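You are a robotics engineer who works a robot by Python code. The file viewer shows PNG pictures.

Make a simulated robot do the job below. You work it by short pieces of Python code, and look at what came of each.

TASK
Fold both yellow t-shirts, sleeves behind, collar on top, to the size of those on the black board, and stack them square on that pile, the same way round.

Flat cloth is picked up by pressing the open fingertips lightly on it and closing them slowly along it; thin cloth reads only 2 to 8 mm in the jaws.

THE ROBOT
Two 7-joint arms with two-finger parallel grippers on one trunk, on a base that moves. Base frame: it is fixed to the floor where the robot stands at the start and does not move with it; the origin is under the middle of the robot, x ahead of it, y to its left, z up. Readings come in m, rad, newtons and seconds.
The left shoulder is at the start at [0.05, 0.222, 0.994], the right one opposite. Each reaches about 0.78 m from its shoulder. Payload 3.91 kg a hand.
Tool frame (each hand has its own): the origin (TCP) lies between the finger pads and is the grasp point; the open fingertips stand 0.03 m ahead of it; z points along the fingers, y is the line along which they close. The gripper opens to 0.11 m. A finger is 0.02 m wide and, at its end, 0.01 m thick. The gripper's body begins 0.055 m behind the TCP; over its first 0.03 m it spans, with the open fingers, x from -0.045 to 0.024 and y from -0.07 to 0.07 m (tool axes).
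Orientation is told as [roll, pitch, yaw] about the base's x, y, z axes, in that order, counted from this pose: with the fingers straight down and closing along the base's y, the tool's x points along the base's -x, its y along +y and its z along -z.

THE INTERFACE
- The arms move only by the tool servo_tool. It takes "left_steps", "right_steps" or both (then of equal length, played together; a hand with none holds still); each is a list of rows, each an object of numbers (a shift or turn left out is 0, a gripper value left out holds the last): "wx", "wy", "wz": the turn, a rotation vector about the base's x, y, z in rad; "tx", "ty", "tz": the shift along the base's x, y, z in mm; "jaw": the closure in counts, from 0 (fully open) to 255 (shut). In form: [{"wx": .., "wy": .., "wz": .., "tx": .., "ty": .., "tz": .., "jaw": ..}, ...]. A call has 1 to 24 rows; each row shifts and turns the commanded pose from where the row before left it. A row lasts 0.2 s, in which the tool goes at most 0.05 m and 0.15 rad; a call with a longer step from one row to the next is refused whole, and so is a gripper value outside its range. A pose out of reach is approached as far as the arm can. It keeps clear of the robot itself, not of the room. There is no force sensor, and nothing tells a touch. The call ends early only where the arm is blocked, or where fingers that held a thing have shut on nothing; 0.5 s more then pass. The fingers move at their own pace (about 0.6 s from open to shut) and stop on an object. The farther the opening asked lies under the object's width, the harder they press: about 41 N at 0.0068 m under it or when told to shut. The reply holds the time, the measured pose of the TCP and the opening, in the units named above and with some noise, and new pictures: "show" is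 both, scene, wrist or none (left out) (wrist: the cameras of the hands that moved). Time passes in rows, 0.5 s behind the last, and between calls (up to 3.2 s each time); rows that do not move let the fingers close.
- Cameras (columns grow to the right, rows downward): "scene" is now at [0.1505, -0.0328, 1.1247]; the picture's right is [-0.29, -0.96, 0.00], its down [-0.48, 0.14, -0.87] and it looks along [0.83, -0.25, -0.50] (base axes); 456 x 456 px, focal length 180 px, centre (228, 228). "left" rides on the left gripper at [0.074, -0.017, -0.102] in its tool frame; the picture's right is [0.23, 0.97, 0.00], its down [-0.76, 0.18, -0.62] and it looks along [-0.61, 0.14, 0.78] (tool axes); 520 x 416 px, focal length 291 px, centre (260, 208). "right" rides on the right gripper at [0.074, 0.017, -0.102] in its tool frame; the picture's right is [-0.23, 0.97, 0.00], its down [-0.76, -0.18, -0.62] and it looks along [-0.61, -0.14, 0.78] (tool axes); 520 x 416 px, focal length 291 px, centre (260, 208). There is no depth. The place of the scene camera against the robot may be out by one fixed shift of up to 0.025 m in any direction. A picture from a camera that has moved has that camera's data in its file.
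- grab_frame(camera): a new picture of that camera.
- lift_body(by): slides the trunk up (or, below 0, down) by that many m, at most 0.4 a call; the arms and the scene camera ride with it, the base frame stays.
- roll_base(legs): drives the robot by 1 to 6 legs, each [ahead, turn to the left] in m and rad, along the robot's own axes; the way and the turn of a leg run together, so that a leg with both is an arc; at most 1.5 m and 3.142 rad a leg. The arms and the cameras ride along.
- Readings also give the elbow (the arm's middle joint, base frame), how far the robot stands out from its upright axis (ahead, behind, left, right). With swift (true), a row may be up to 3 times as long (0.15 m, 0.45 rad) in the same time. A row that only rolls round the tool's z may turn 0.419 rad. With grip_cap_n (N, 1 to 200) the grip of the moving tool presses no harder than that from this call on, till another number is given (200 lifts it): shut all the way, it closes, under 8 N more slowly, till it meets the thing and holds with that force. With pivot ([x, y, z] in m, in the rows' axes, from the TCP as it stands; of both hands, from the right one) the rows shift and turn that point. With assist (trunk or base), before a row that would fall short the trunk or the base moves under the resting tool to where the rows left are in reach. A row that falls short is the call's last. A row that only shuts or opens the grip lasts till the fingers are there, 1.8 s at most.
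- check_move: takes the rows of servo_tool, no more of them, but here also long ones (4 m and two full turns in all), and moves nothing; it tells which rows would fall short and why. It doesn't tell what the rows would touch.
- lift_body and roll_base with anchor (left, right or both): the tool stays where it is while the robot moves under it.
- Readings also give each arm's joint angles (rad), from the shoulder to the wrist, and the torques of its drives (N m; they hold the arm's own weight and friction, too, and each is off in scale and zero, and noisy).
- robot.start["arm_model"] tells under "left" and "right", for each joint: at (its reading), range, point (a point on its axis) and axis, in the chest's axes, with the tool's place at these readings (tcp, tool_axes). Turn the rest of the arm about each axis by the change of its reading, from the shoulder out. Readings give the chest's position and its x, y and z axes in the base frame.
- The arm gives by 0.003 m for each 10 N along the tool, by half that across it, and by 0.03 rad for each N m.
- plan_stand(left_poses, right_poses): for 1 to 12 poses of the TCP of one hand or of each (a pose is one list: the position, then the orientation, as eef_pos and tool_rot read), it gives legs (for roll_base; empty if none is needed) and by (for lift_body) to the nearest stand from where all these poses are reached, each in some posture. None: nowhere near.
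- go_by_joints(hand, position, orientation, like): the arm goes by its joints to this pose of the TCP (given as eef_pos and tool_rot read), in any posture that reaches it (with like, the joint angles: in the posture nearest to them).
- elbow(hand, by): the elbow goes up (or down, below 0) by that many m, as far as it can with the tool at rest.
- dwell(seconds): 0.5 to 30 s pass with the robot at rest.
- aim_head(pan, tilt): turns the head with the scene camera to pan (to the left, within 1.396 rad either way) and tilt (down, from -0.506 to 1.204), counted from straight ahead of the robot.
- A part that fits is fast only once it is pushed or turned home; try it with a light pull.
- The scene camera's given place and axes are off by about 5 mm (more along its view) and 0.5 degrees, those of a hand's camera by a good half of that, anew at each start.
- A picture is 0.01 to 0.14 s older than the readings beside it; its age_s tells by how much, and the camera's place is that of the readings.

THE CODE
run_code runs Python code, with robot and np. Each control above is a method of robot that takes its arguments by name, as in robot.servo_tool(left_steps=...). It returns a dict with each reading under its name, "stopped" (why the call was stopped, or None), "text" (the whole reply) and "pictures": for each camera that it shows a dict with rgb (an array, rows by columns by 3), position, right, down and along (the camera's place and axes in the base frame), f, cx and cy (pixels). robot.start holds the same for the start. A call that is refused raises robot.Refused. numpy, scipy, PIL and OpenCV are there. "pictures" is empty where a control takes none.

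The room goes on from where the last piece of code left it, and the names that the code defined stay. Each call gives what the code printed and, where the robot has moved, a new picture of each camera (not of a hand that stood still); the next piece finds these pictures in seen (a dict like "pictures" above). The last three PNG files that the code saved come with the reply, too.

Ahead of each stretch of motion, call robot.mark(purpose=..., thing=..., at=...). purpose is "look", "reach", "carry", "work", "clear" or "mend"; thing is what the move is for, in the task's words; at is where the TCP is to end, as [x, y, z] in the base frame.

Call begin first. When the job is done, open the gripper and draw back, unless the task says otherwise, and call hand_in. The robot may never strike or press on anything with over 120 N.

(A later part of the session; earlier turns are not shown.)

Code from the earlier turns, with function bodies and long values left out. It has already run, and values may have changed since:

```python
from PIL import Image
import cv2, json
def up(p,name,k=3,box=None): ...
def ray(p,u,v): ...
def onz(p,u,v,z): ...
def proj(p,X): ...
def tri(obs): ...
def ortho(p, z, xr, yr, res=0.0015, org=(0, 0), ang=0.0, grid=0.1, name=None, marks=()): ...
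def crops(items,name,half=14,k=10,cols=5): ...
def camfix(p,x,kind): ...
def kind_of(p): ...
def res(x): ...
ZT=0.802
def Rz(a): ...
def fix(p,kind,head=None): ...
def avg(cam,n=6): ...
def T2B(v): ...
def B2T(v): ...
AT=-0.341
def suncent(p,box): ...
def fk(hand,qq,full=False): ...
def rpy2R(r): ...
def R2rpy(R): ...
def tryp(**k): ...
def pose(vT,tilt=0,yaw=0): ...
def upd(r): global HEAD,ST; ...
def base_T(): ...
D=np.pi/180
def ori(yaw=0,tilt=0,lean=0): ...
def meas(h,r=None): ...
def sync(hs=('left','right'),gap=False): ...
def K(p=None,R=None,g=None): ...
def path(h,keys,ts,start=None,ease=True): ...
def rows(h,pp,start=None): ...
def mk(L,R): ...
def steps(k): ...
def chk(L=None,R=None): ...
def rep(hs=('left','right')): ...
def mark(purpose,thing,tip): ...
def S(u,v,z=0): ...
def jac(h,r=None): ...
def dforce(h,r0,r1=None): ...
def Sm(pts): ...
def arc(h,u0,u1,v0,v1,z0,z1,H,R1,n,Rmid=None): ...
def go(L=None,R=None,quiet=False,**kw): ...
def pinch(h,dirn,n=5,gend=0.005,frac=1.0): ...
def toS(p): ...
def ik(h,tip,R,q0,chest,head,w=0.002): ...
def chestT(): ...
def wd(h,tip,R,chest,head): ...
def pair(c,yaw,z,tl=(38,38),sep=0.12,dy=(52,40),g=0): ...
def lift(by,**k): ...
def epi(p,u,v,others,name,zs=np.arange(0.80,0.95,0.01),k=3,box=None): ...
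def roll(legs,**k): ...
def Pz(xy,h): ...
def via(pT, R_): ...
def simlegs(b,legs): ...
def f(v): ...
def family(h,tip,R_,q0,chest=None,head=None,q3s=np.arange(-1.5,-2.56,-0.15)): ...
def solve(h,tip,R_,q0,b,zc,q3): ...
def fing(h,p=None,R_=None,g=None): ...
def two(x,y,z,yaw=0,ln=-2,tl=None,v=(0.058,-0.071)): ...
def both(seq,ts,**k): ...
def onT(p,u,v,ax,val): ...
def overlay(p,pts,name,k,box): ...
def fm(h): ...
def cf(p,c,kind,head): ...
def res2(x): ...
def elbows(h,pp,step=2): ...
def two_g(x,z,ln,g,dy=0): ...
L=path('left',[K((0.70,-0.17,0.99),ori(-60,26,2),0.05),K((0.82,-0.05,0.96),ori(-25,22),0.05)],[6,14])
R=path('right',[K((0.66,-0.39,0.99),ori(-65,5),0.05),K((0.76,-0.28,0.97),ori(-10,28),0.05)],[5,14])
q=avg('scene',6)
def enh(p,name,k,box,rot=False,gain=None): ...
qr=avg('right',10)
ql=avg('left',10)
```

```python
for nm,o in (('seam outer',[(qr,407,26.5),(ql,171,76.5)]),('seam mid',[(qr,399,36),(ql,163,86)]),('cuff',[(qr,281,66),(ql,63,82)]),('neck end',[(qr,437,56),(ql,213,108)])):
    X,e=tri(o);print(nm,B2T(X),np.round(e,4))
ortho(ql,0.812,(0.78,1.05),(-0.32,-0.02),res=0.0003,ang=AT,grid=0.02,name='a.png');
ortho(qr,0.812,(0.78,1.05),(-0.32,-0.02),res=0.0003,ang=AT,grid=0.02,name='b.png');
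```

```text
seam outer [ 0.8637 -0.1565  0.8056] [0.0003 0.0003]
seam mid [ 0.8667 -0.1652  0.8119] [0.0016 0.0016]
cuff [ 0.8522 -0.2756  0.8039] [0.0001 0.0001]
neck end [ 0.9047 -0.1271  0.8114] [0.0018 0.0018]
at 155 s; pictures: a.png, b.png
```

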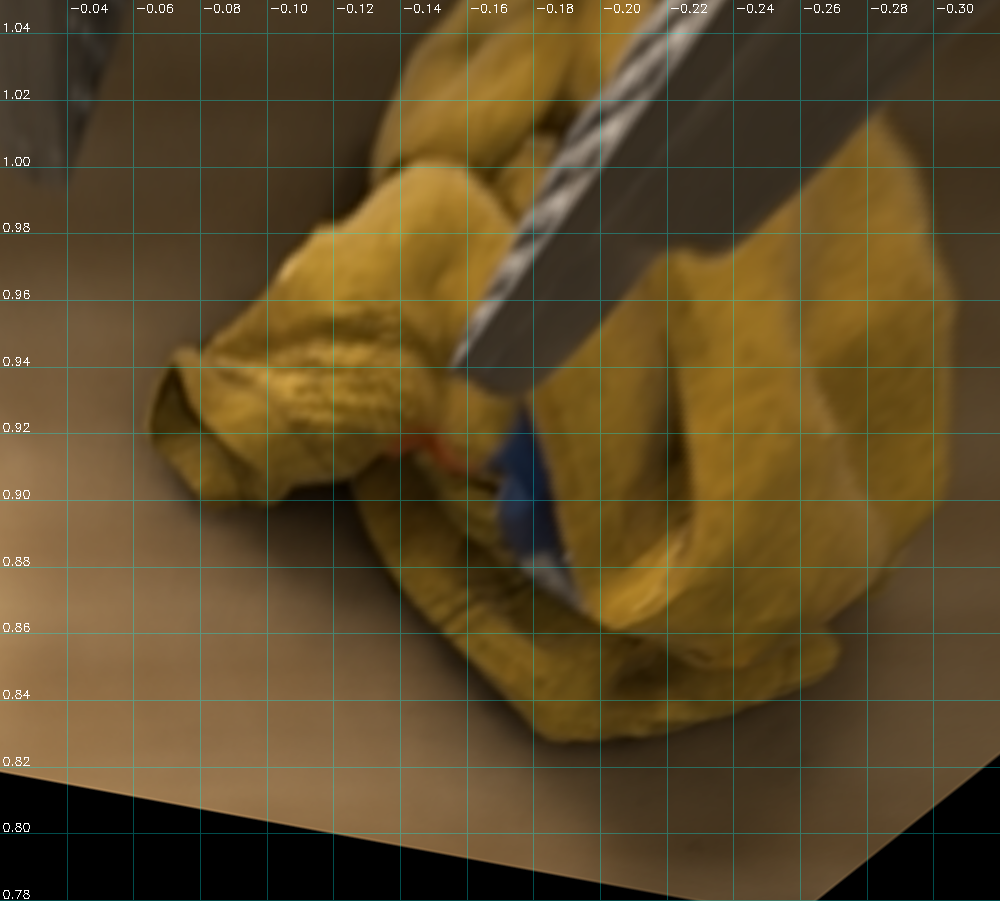

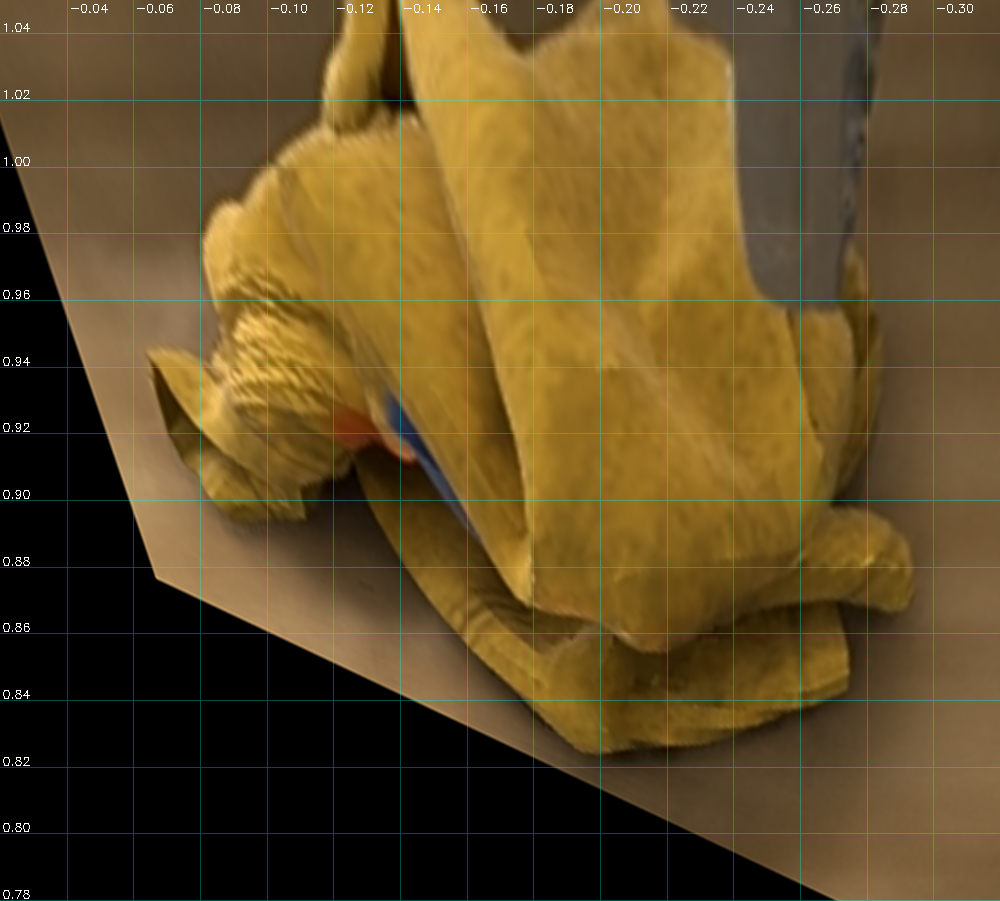

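```python
e_in=np.array([0.643,-0.766,0]);B0=np.array([0.864,-0.152,ZT])
Rg=ori(40,0,-18);G=0.024
tipg=B0+e_in*0.003+[0,0,0.0068]
hov=tipg-Rg[:,2]*0.045
L=path('left',[K(hov+[-0.01,0.02,0.04],ori(25,5,-14),0.03),K(hov,Rg,G)],[8,12])
R=path('right',[K((0.64,-0.31,1.02),ori(-10,25),0.04)],[8])
chk(L+[(tipg,Rg,G)],R);elbows('right',R,4)
mark('reach','shoulder of the crumpled t-shirt',tipg)
go(L,R)
ql=avg('left',4);qr=avg('right',4)
fp=sum(fing('left',tipg,Rg,G),[])
overlay(ql,fp,'a.png',4,(100,0,420,240));overlay(qr,fp,'b.png',4,(220,40,520,240))
```

```text
{'left_steps': (np.float64(45.0), np.float64(0.137), 13), 'right_steps': (np.float64(21.7), np.float64(0.009), 13)}
every row is in reach
right [(0.0, -0.417, -0.278, 1.62), (0.0, -0.443, -0.294, 1.85)]
t 157.9 chest [0.2386, -0.0432, 1.207]
left tip [ 0.8564 -0.1434  0.8514] err mm [-0.5  0.3 -0.2] rot err 0.004 gap 0.0238 q [1.464, 0.283, -1.963, 0.913, 1.663, -0.867, 1.838] tq [17.23, 0.36, 6.02, -0.4, 0.05, 0.33, -0.1] elbow [0.673 0.137 1.168]
right tip [ 0.6392 -0.3097  1.0202] err mm [-0.8  0.3  0.2] rot err 0.005 gap 0.0406 q [1.876, 0.689, -1.915, 1.855, -1.735, 1.079, -2.218] tq [9.05, -2.3, 3.75, -0.95, -0.16, -0.49, 0.07] elbow [ 0.306 -0.443  1.273]
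at 158 s; pictures: scene, right, left, a.png, b.png
```

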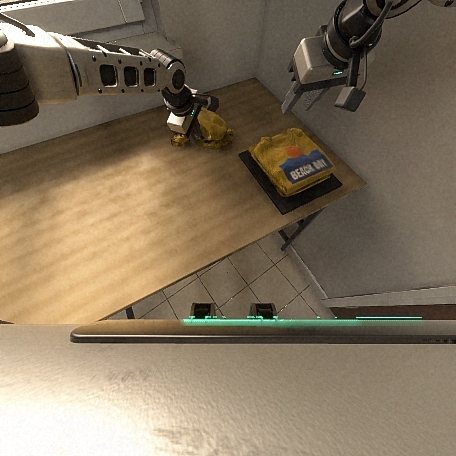

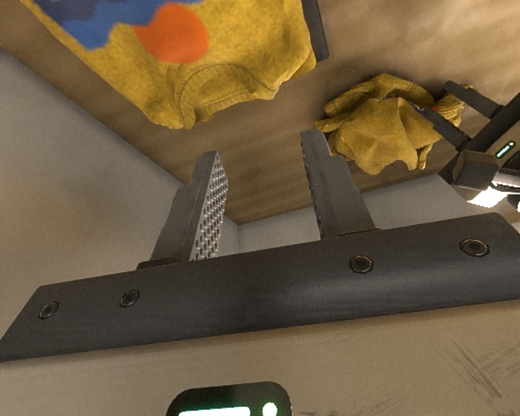

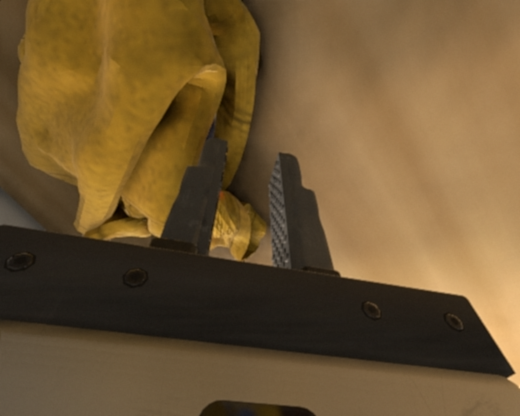

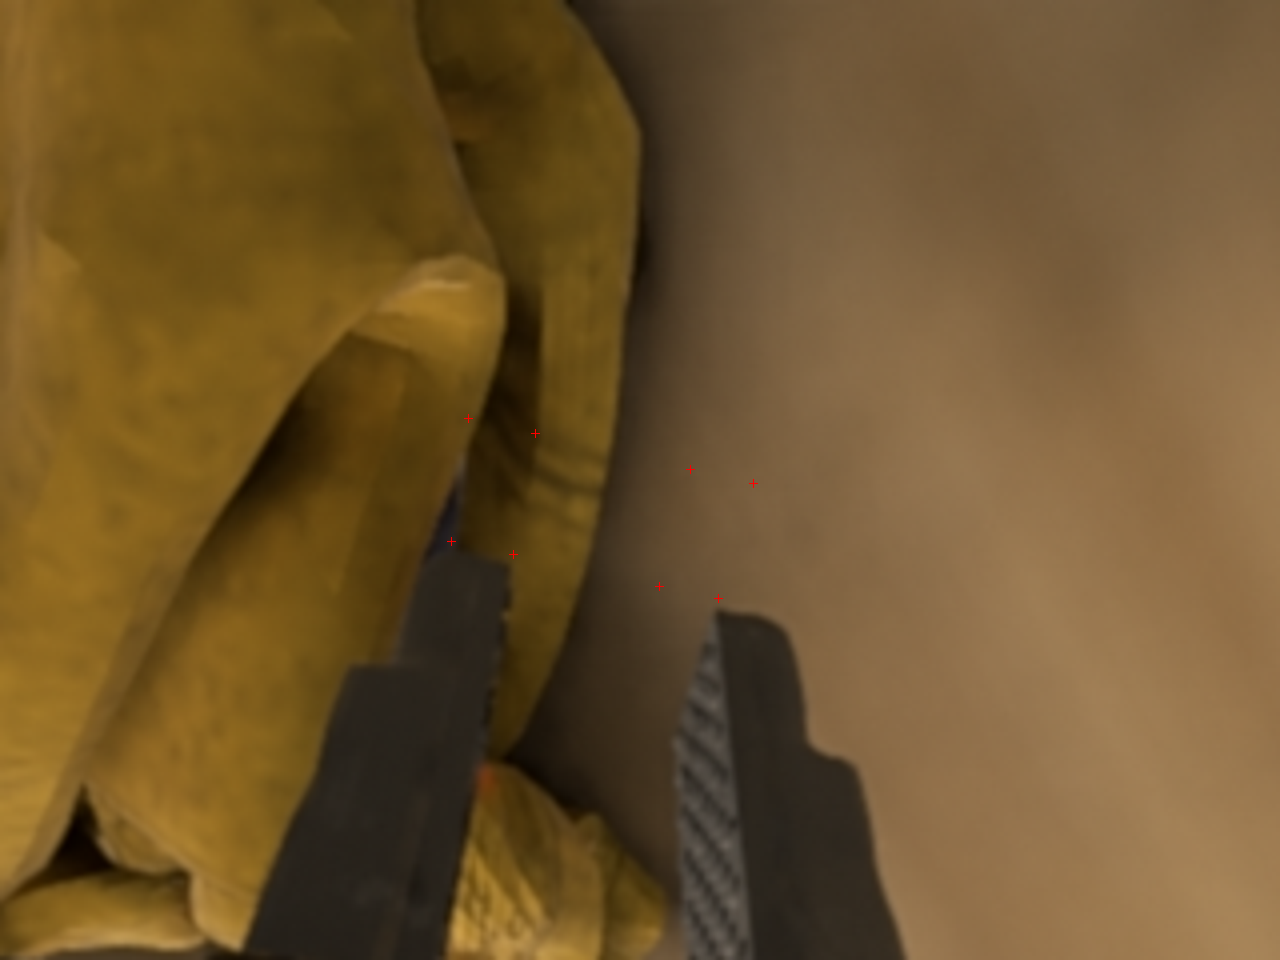

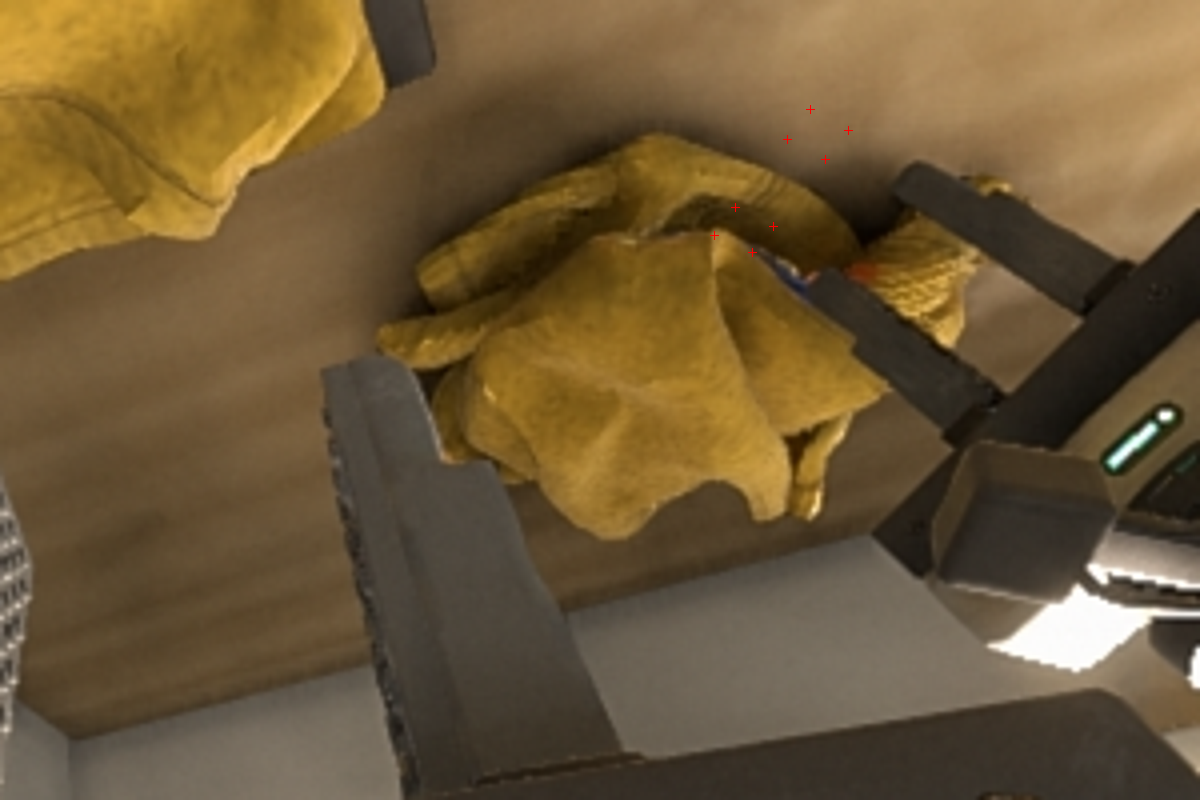

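```python
Rg=ori(40,0,-12);tipg=B0+e_in*0.006+[0,0,0.0035]
L=path('left',[K(tipg-Rg[:,2]*0.015-e_in*0.003,Rg,G),K(tipg,Rg,G)],[3,5])
L+=path('left',[K(tipg+e_in*0.002-[0,0,0.001],g=0.018),K(tipg+e_in*0.004-[0,0,0.002],g=0.013),K(tipg+e_in*0.006-[0,0,0.002],g=0),K()],[1,2,3,5],start=L[-1],ease=False)
chk(L);go(L)
L=path('left',[K(tipg+[-0.012,0.015,0.04])],[4]);go(L)
ql=avg('left',4);qr=avg('right',4)
enh(ql,'a.png',4,(100,0,420,260));enh(qr,'b.png',5,(280,30,520,220))
```

```text
{'left_steps': (np.float64(13.0), np.float64(0.045), 10)}
left hand would fall short: row 5 (row 5: the arm is stretched; short by 0.006 m and 0.0 rad; the last pose is in reach with the trunk moved by -0.05 m; with assist the robot looks for a place from which the rows are in reach)
['left hand out of reach, approached as far as the arm can: row 5 (row 5: the arm is stretched; short by 0.006 m and 0.0 rad)']
t 159.3 chest [0.2385, -0.0432, 1.2074]
left tip [ 0.8645 -0.1544  0.8104] err mm [-7.2  6.8  6.9] rot err 0.006 gap 0.0238 q [1.271, -0.072, -1.812, 0.157, 1.784, -1.033, 1.396] tq [18.32, -0.28, 2.39, 0.1, 0.04, 0.34, -0.07] elbow [0.617 0.047 1.115]
t 160.6 chest [0.2386, -0.0432, 1.2071]
left tip [ 0.8487 -0.1341  0.8526] err mm [-7.1  7.5  7.1] rot err 0.005 gap 0.0238 q [1.468, 0.246, -1.96, 0.843, 1.733, -0.986, 1.775] tq [17.55, -0.58, 5.65, -0.98, 0.14, 0.1, -0.16] elbow [0.669 0.127 1.169]
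at 161 s; pictures: scene, left, a.png, b.png
```

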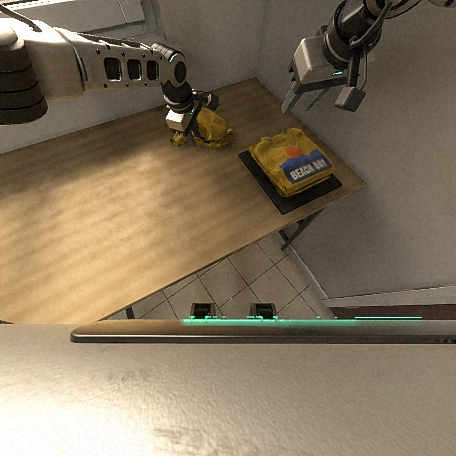

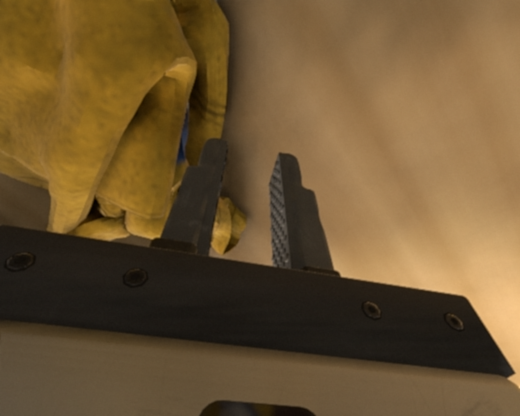

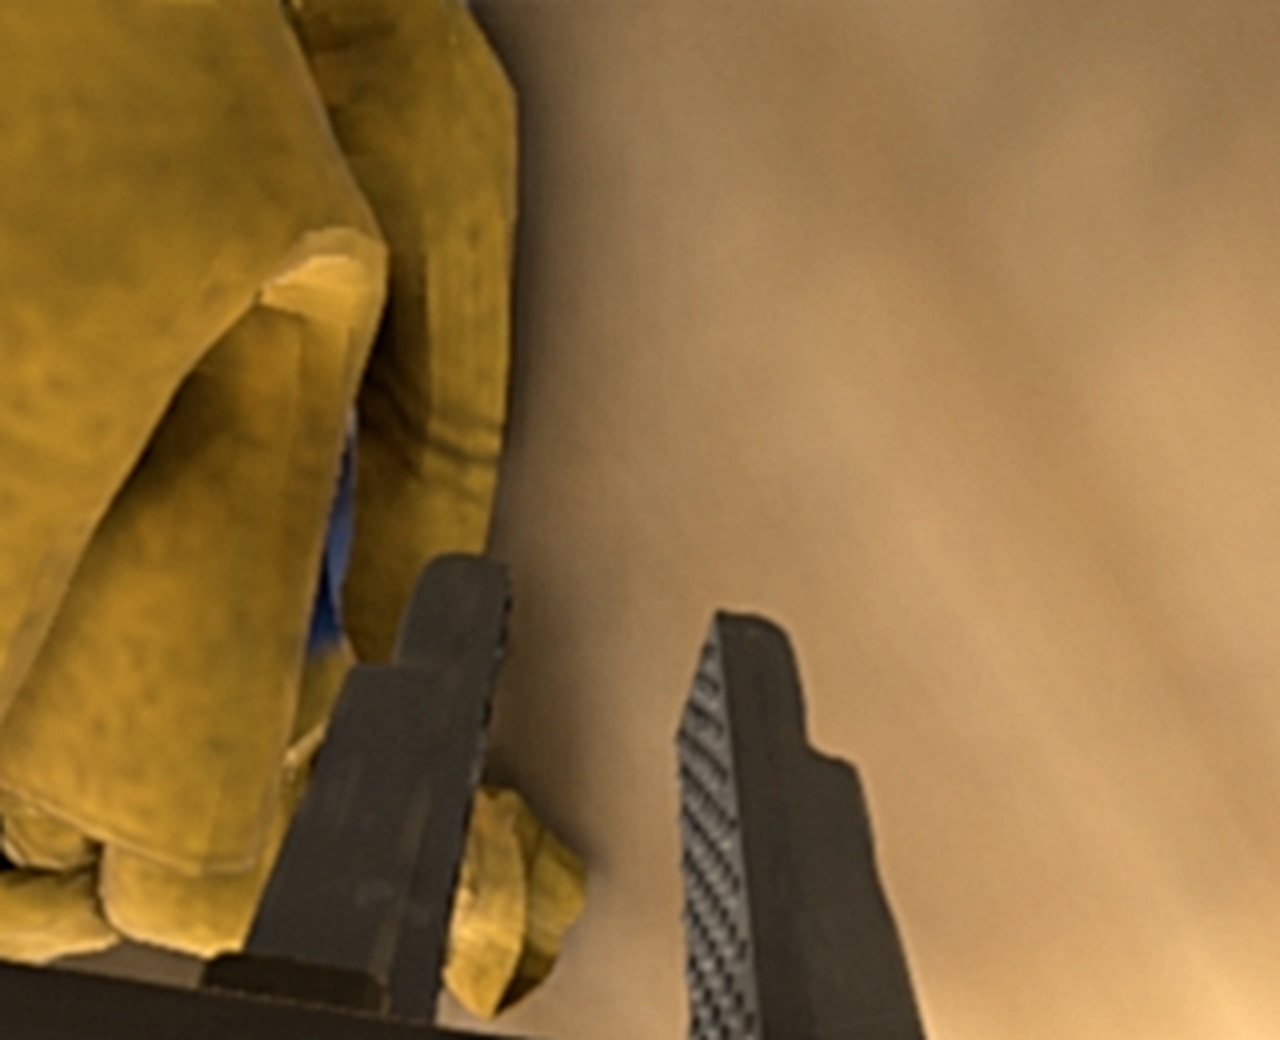

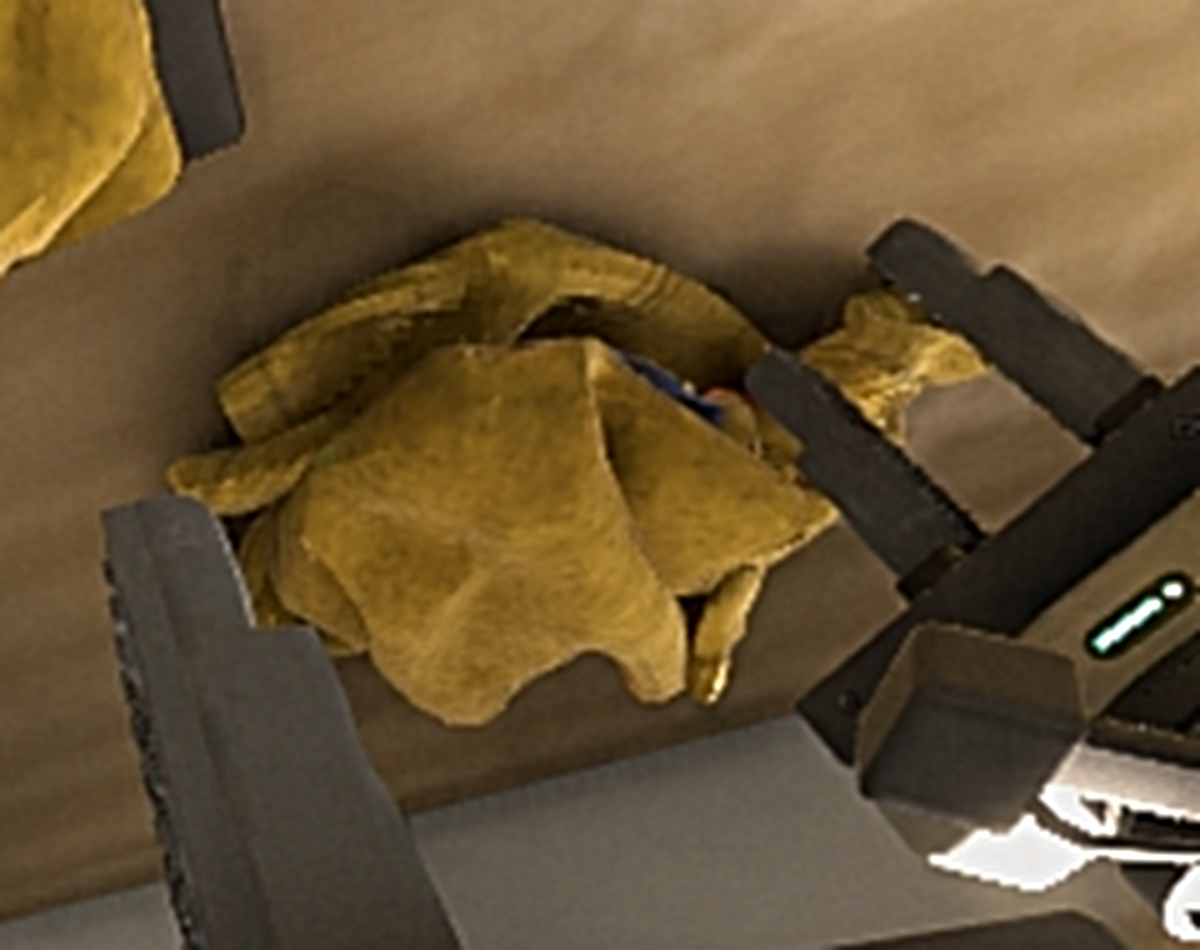

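```python
_go=go
def go(L=None,R=None,quiet=False,**kw):
    k=mk(L,R);t=robot.check_move(**k)['text']
    if 'every row is in reach' not in t: raise RuntimeError(t)
    r=_go(L,R,quiet,**kw)
    if r['stopped'] or 'out of reach' in r['text']:
        sync(gap=False);raise RuntimeError('cut short')
    return r
sync(gap=True)
Rg=ori(40,4,-17);tipg=B0+e_in*0.006+[0,0,0.005]
L=path('left',[K(tipg-Rg[:,2]*0.015-e_in*0.003,Rg,G),K(tipg,Rg,G)],[3,5])
L+=path('left',[K(tipg+e_in*0.002-[0,0,0.001],g=0.018),K(tipg+e_in*0.004-[0,0,0.002],g=0.013),K(tipg+e_in*0.005-[0,0,0.003],g=0),K()],[1,2,3,5],start=L[-1],ease=False)
mark('mend','shoulder of the crumpled t-shirt',tipg)
go(L)
ql=avg('left',4);qr=avg('right',4)
enh(ql,'a.png',4,(100,0,420,260));enh(qr,'b.png',5,(280,30,520,220))
```

```text
t 162.6 chest [0.2383, -0.0429, 1.2072]
left tip [ 0.8713 -0.1606  0.8055] err mm [ 0.2 -0.2  1.5] rot err 0.008 gap 0.002 q [1.307, 0.038, -1.93, 0.449, 1.689, -0.887, 1.663] tq [16.16, -0.44, 3.5, -0.06, 0.05, 0.3, -0.07] elbow [0.637 0.074 1.123]
at 163 s; pictures: scene, left, a.png, b.png
```

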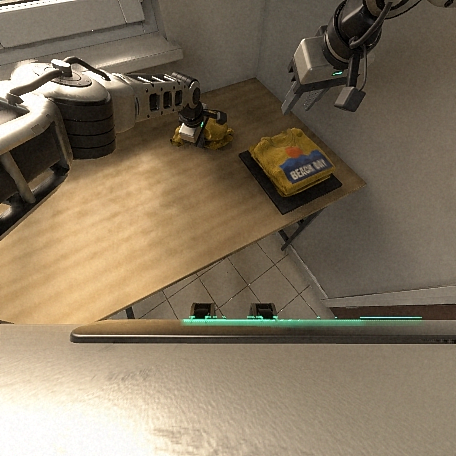

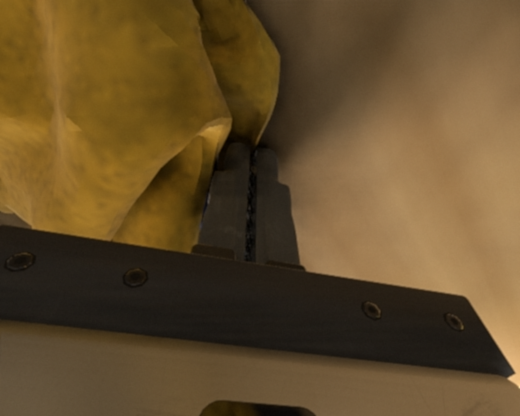

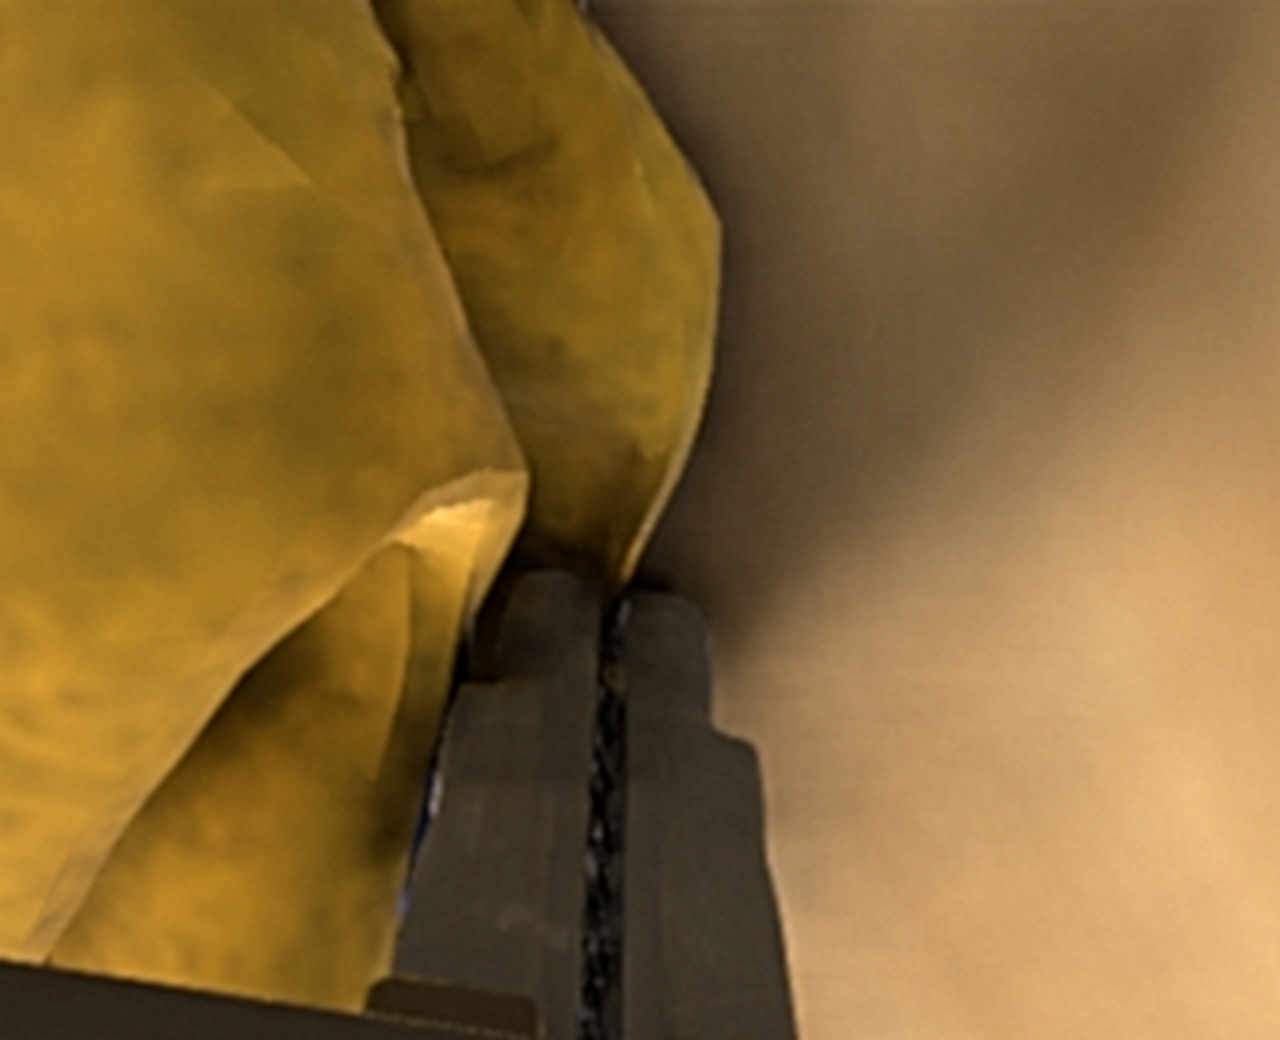

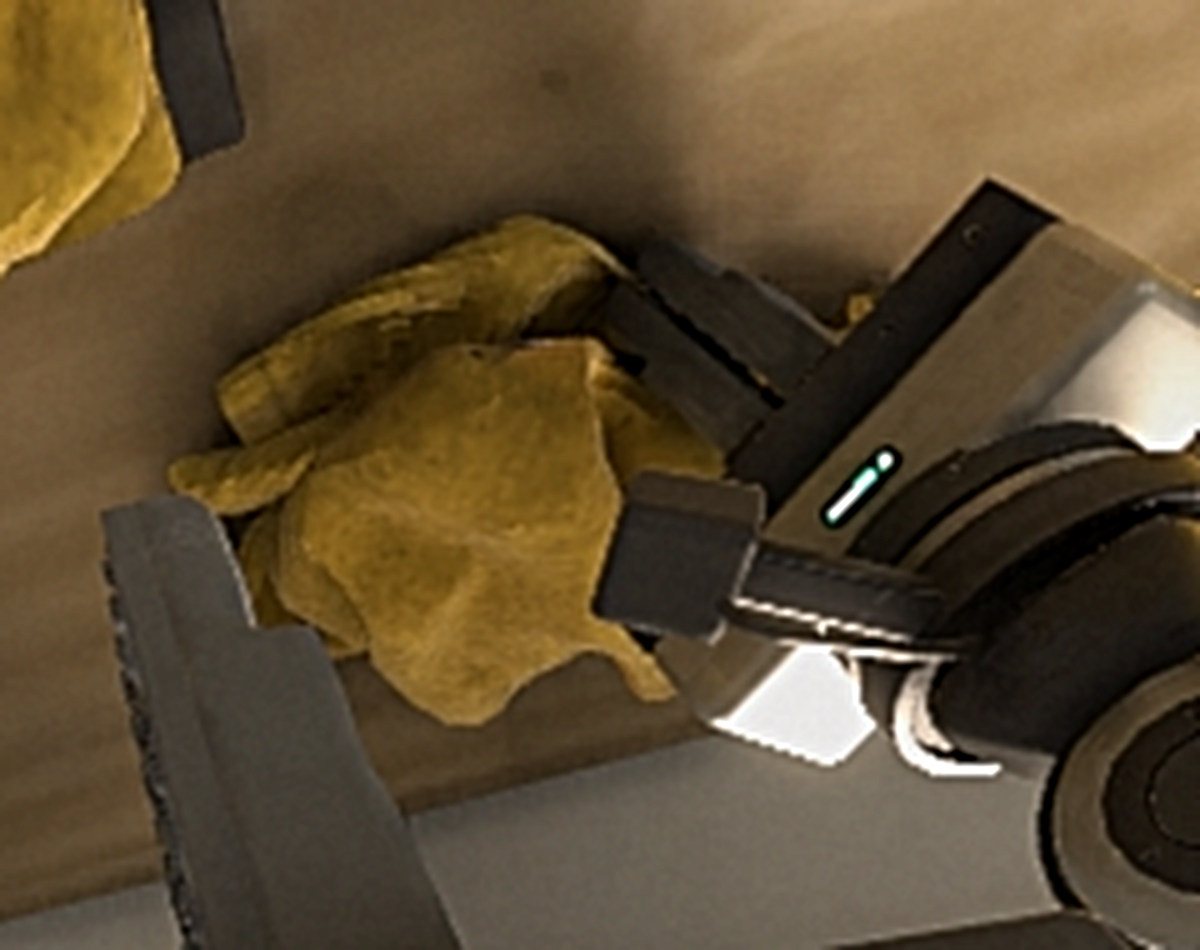

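```python
L=path('left',[K((0.855,-0.135,0.86),ori(33,5,-16)),K((0.81,-0.05,1.03),ori(-10,20,-8)),K((0.78,0.04,1.20),ori(-50,35,5))],[4,13,22])
chk(L)
mark('work','shake out the crumpled t-shirt',L[-1][0])
go(L)
q=avg('scene',4);ql=avg('left',3);qr=avg('right',3)
enh(q,'a.png',5,(60,0,300,220))
```

```text
{'left_steps': (np.float64(26.6), np.float64(0.105), 22)}
every row is in reach
t 167.4 chest [0.2386, -0.0432, 1.2062]
left tip [0.7799 0.0398 1.1995] err mm [-0.1 -0.2 -0.5] rot err 0.008 gap 0.0017 q [2.36, 1.115, -1.902, 1.974, 1.686, -1.281, 0.449] tq [10.11, -3.99, 7.36, -1.54, -0.26, 0.49, -0.13] elbow [0.603 0.392 1.306]
at 168 s; pictures: scene, left, a.png
```

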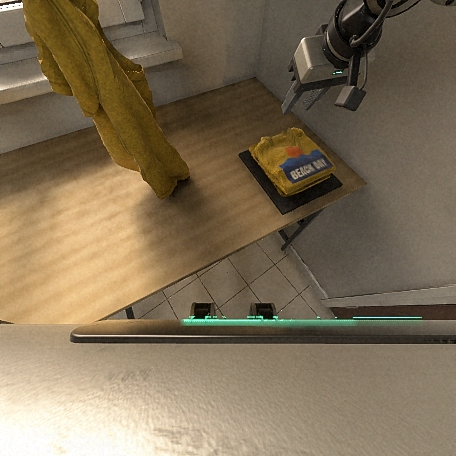

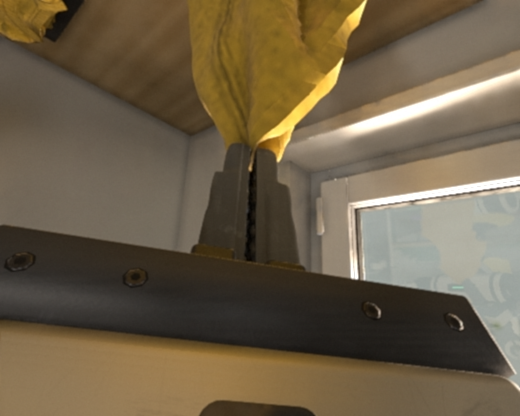

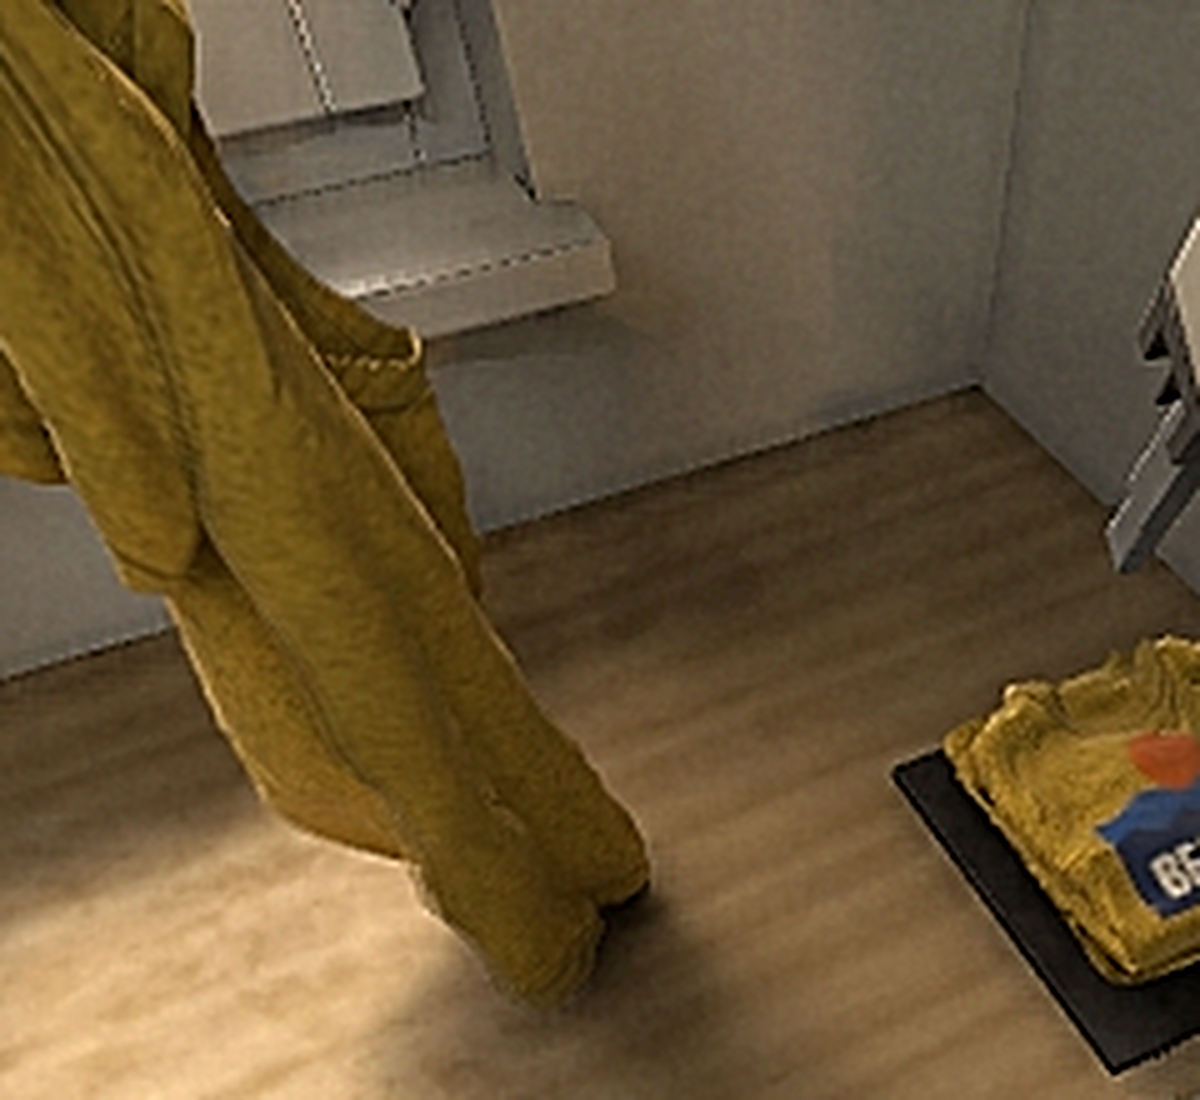

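```python
mark('work','shake out the crumpled t-shirt',(0.72,0.33,1.2))
r=roll([[0.022,34*D]])
r=upd(robot.aim_head(pan=0.15,tilt=0.75))
q=avg('scene',6);ql=avg('left',3);qr=avg('right',3);rep()
enh(q,'a.png',4,(20,20,300,330))
```

```text
None [] [0.2559 0.0359 0.104 ] [0.53, 0.29, 0.55, 0.46]
left moved [-68.5 292.9  -0.7] 0.0017
right moved [147.8 273.9  -0.5] 0.0406
left tip [0.7112 0.3337 1.1993] err mm [-0.3  0.8  0. ] rot err 0.001 gap 0.0017 q [2.356, 1.115, -1.899, 1.972, 1.684, -1.281, 0.449] tq [9.7, -4.17, 7.2, -2.02, -0.26, 0.54, -0.09] elbow [0.369 0.53  1.306]
right tip [ 0.787  -0.0351  1.0197] err mm [-0.1  0.8  0.1] rot err 0.0 gap 0.0406 q [1.876, 0.689, -1.913, 1.854, -1.733, 1.079, -2.22] tq [8.86, -1.94, 3.99, -1.05, -0.18, -0.41, 0.11] elbow [ 0.583 -0.33   1.272]
at 172 s; pictures: scene, right, left, a.png
```

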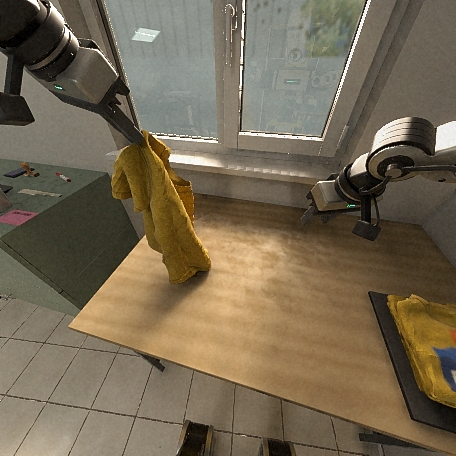

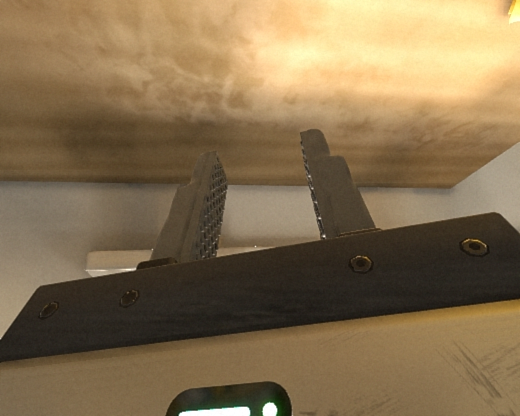

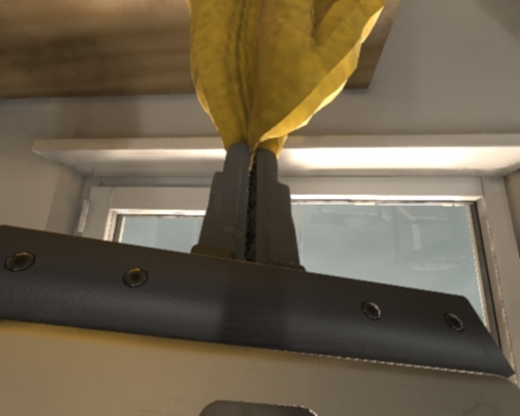

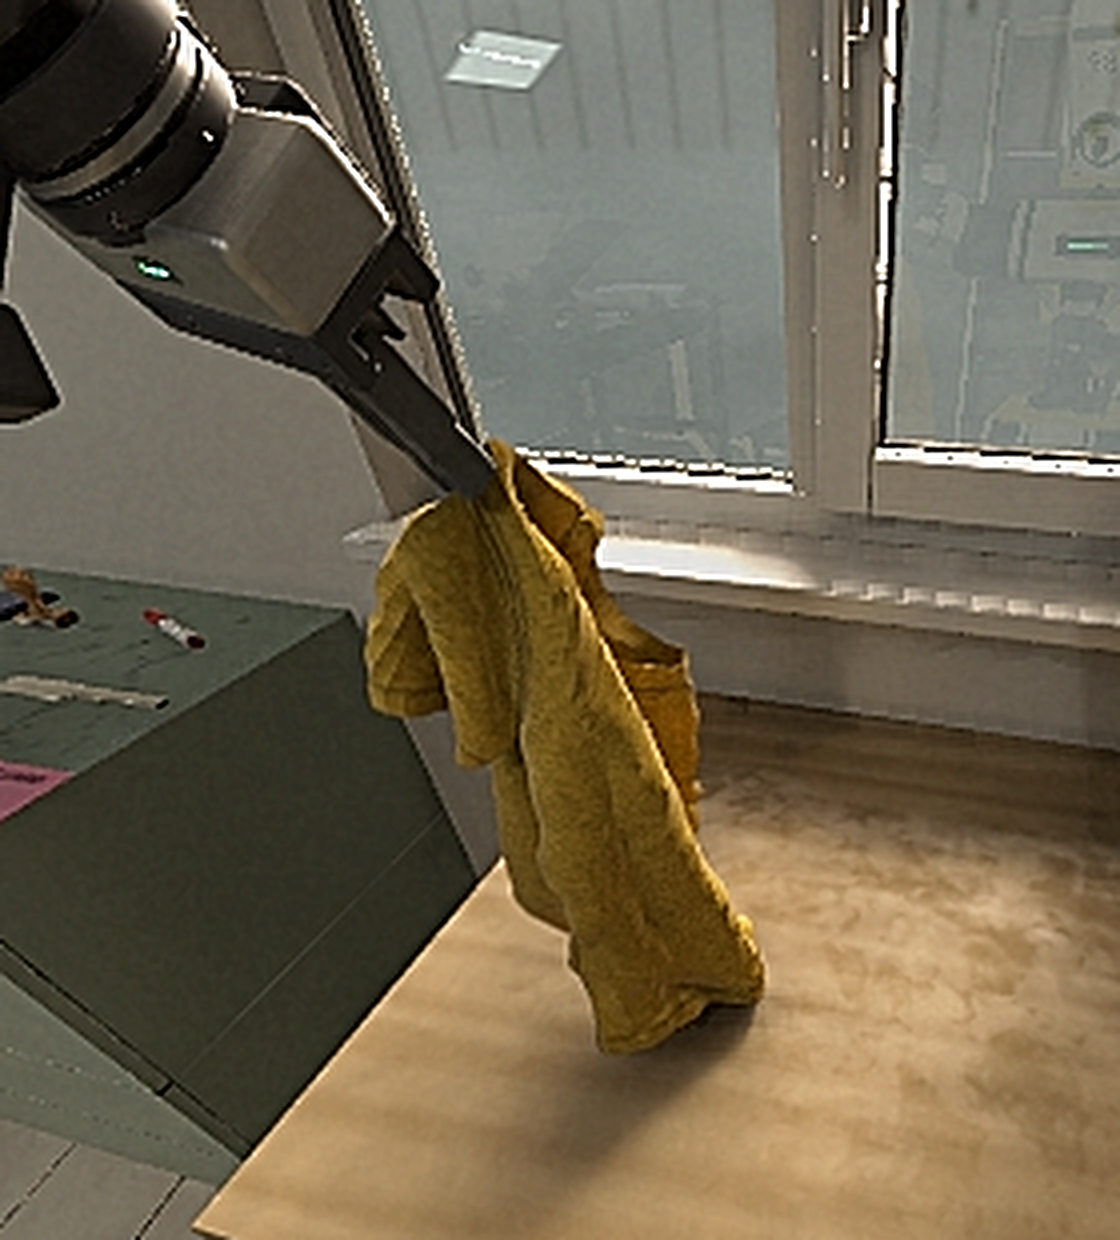

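```python
L=path('left',[K((0.72,0.30,1.29),ori(-45,35,18)),K((0.74,0.23,1.32),ori(-100,25,38))],[8,20])
R=path('right',[K((0.76,-0.07,1.06),ori(-40,-15,18),0.05),K((0.72,-0.03,1.10),ori(-80,-65,15),0.05)],[10,20])
chk(L,R);elbows('right',R,4)
mark('reach','other shoulder of the hanging t-shirt',(0.74,0.15,1.06))
go(L,R)
q=avg('scene',6);ql=avg('left',3);qr=avg('right',4)
enh(q,'a.png',4,(90,0,370,330));enh(qr,'b.png',2.6,(0,0,520,300),rot=True)
```

```text
{'left_steps': (np.float64(14.7), np.float64(0.097), 20), 'right_steps': (np.float64(7.2), np.float64(0.145), 20)}
every row is in reach
right [(0.0, -0.341, -0.096, 1.76), (0.0, -0.357, -0.138, 1.65), (0.0, -0.381, -0.187, 1.61), (0.0, -0.407, -0.225, 1.68), (0.0, -0.419, -0.231, 1.77)]
t 176.9 chest [0.2571, -0.0542, 1.2061]
left tip [0.7394 0.231  1.3204] err mm [-0.6  1.   0.4] rot err 0.006 gap 0.0017 q [2.213, 0.86, -1.555, 1.539, 2.11, -1.295, -1.194] tq [11.58, -2.4, 7.02, -1.45, 0.17, 0.9, -0.14] elbow [0.432 0.49  1.332]
right tip [ 0.7201 -0.0299  1.1005] err mm [0.1 0.1 0.5] rot err 0.004 gap 0.0496 q [1.573, 1.096, -1.627, 1.775, -0.511, 0.888, -1.573] tq [7.43, -0.83, 4.32, 0.6, 0.74, -0.56, 0.13] elbow [ 0.513 -0.42   1.205]
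at 178 s; pictures: scene, right, left, a.png, b.png
```

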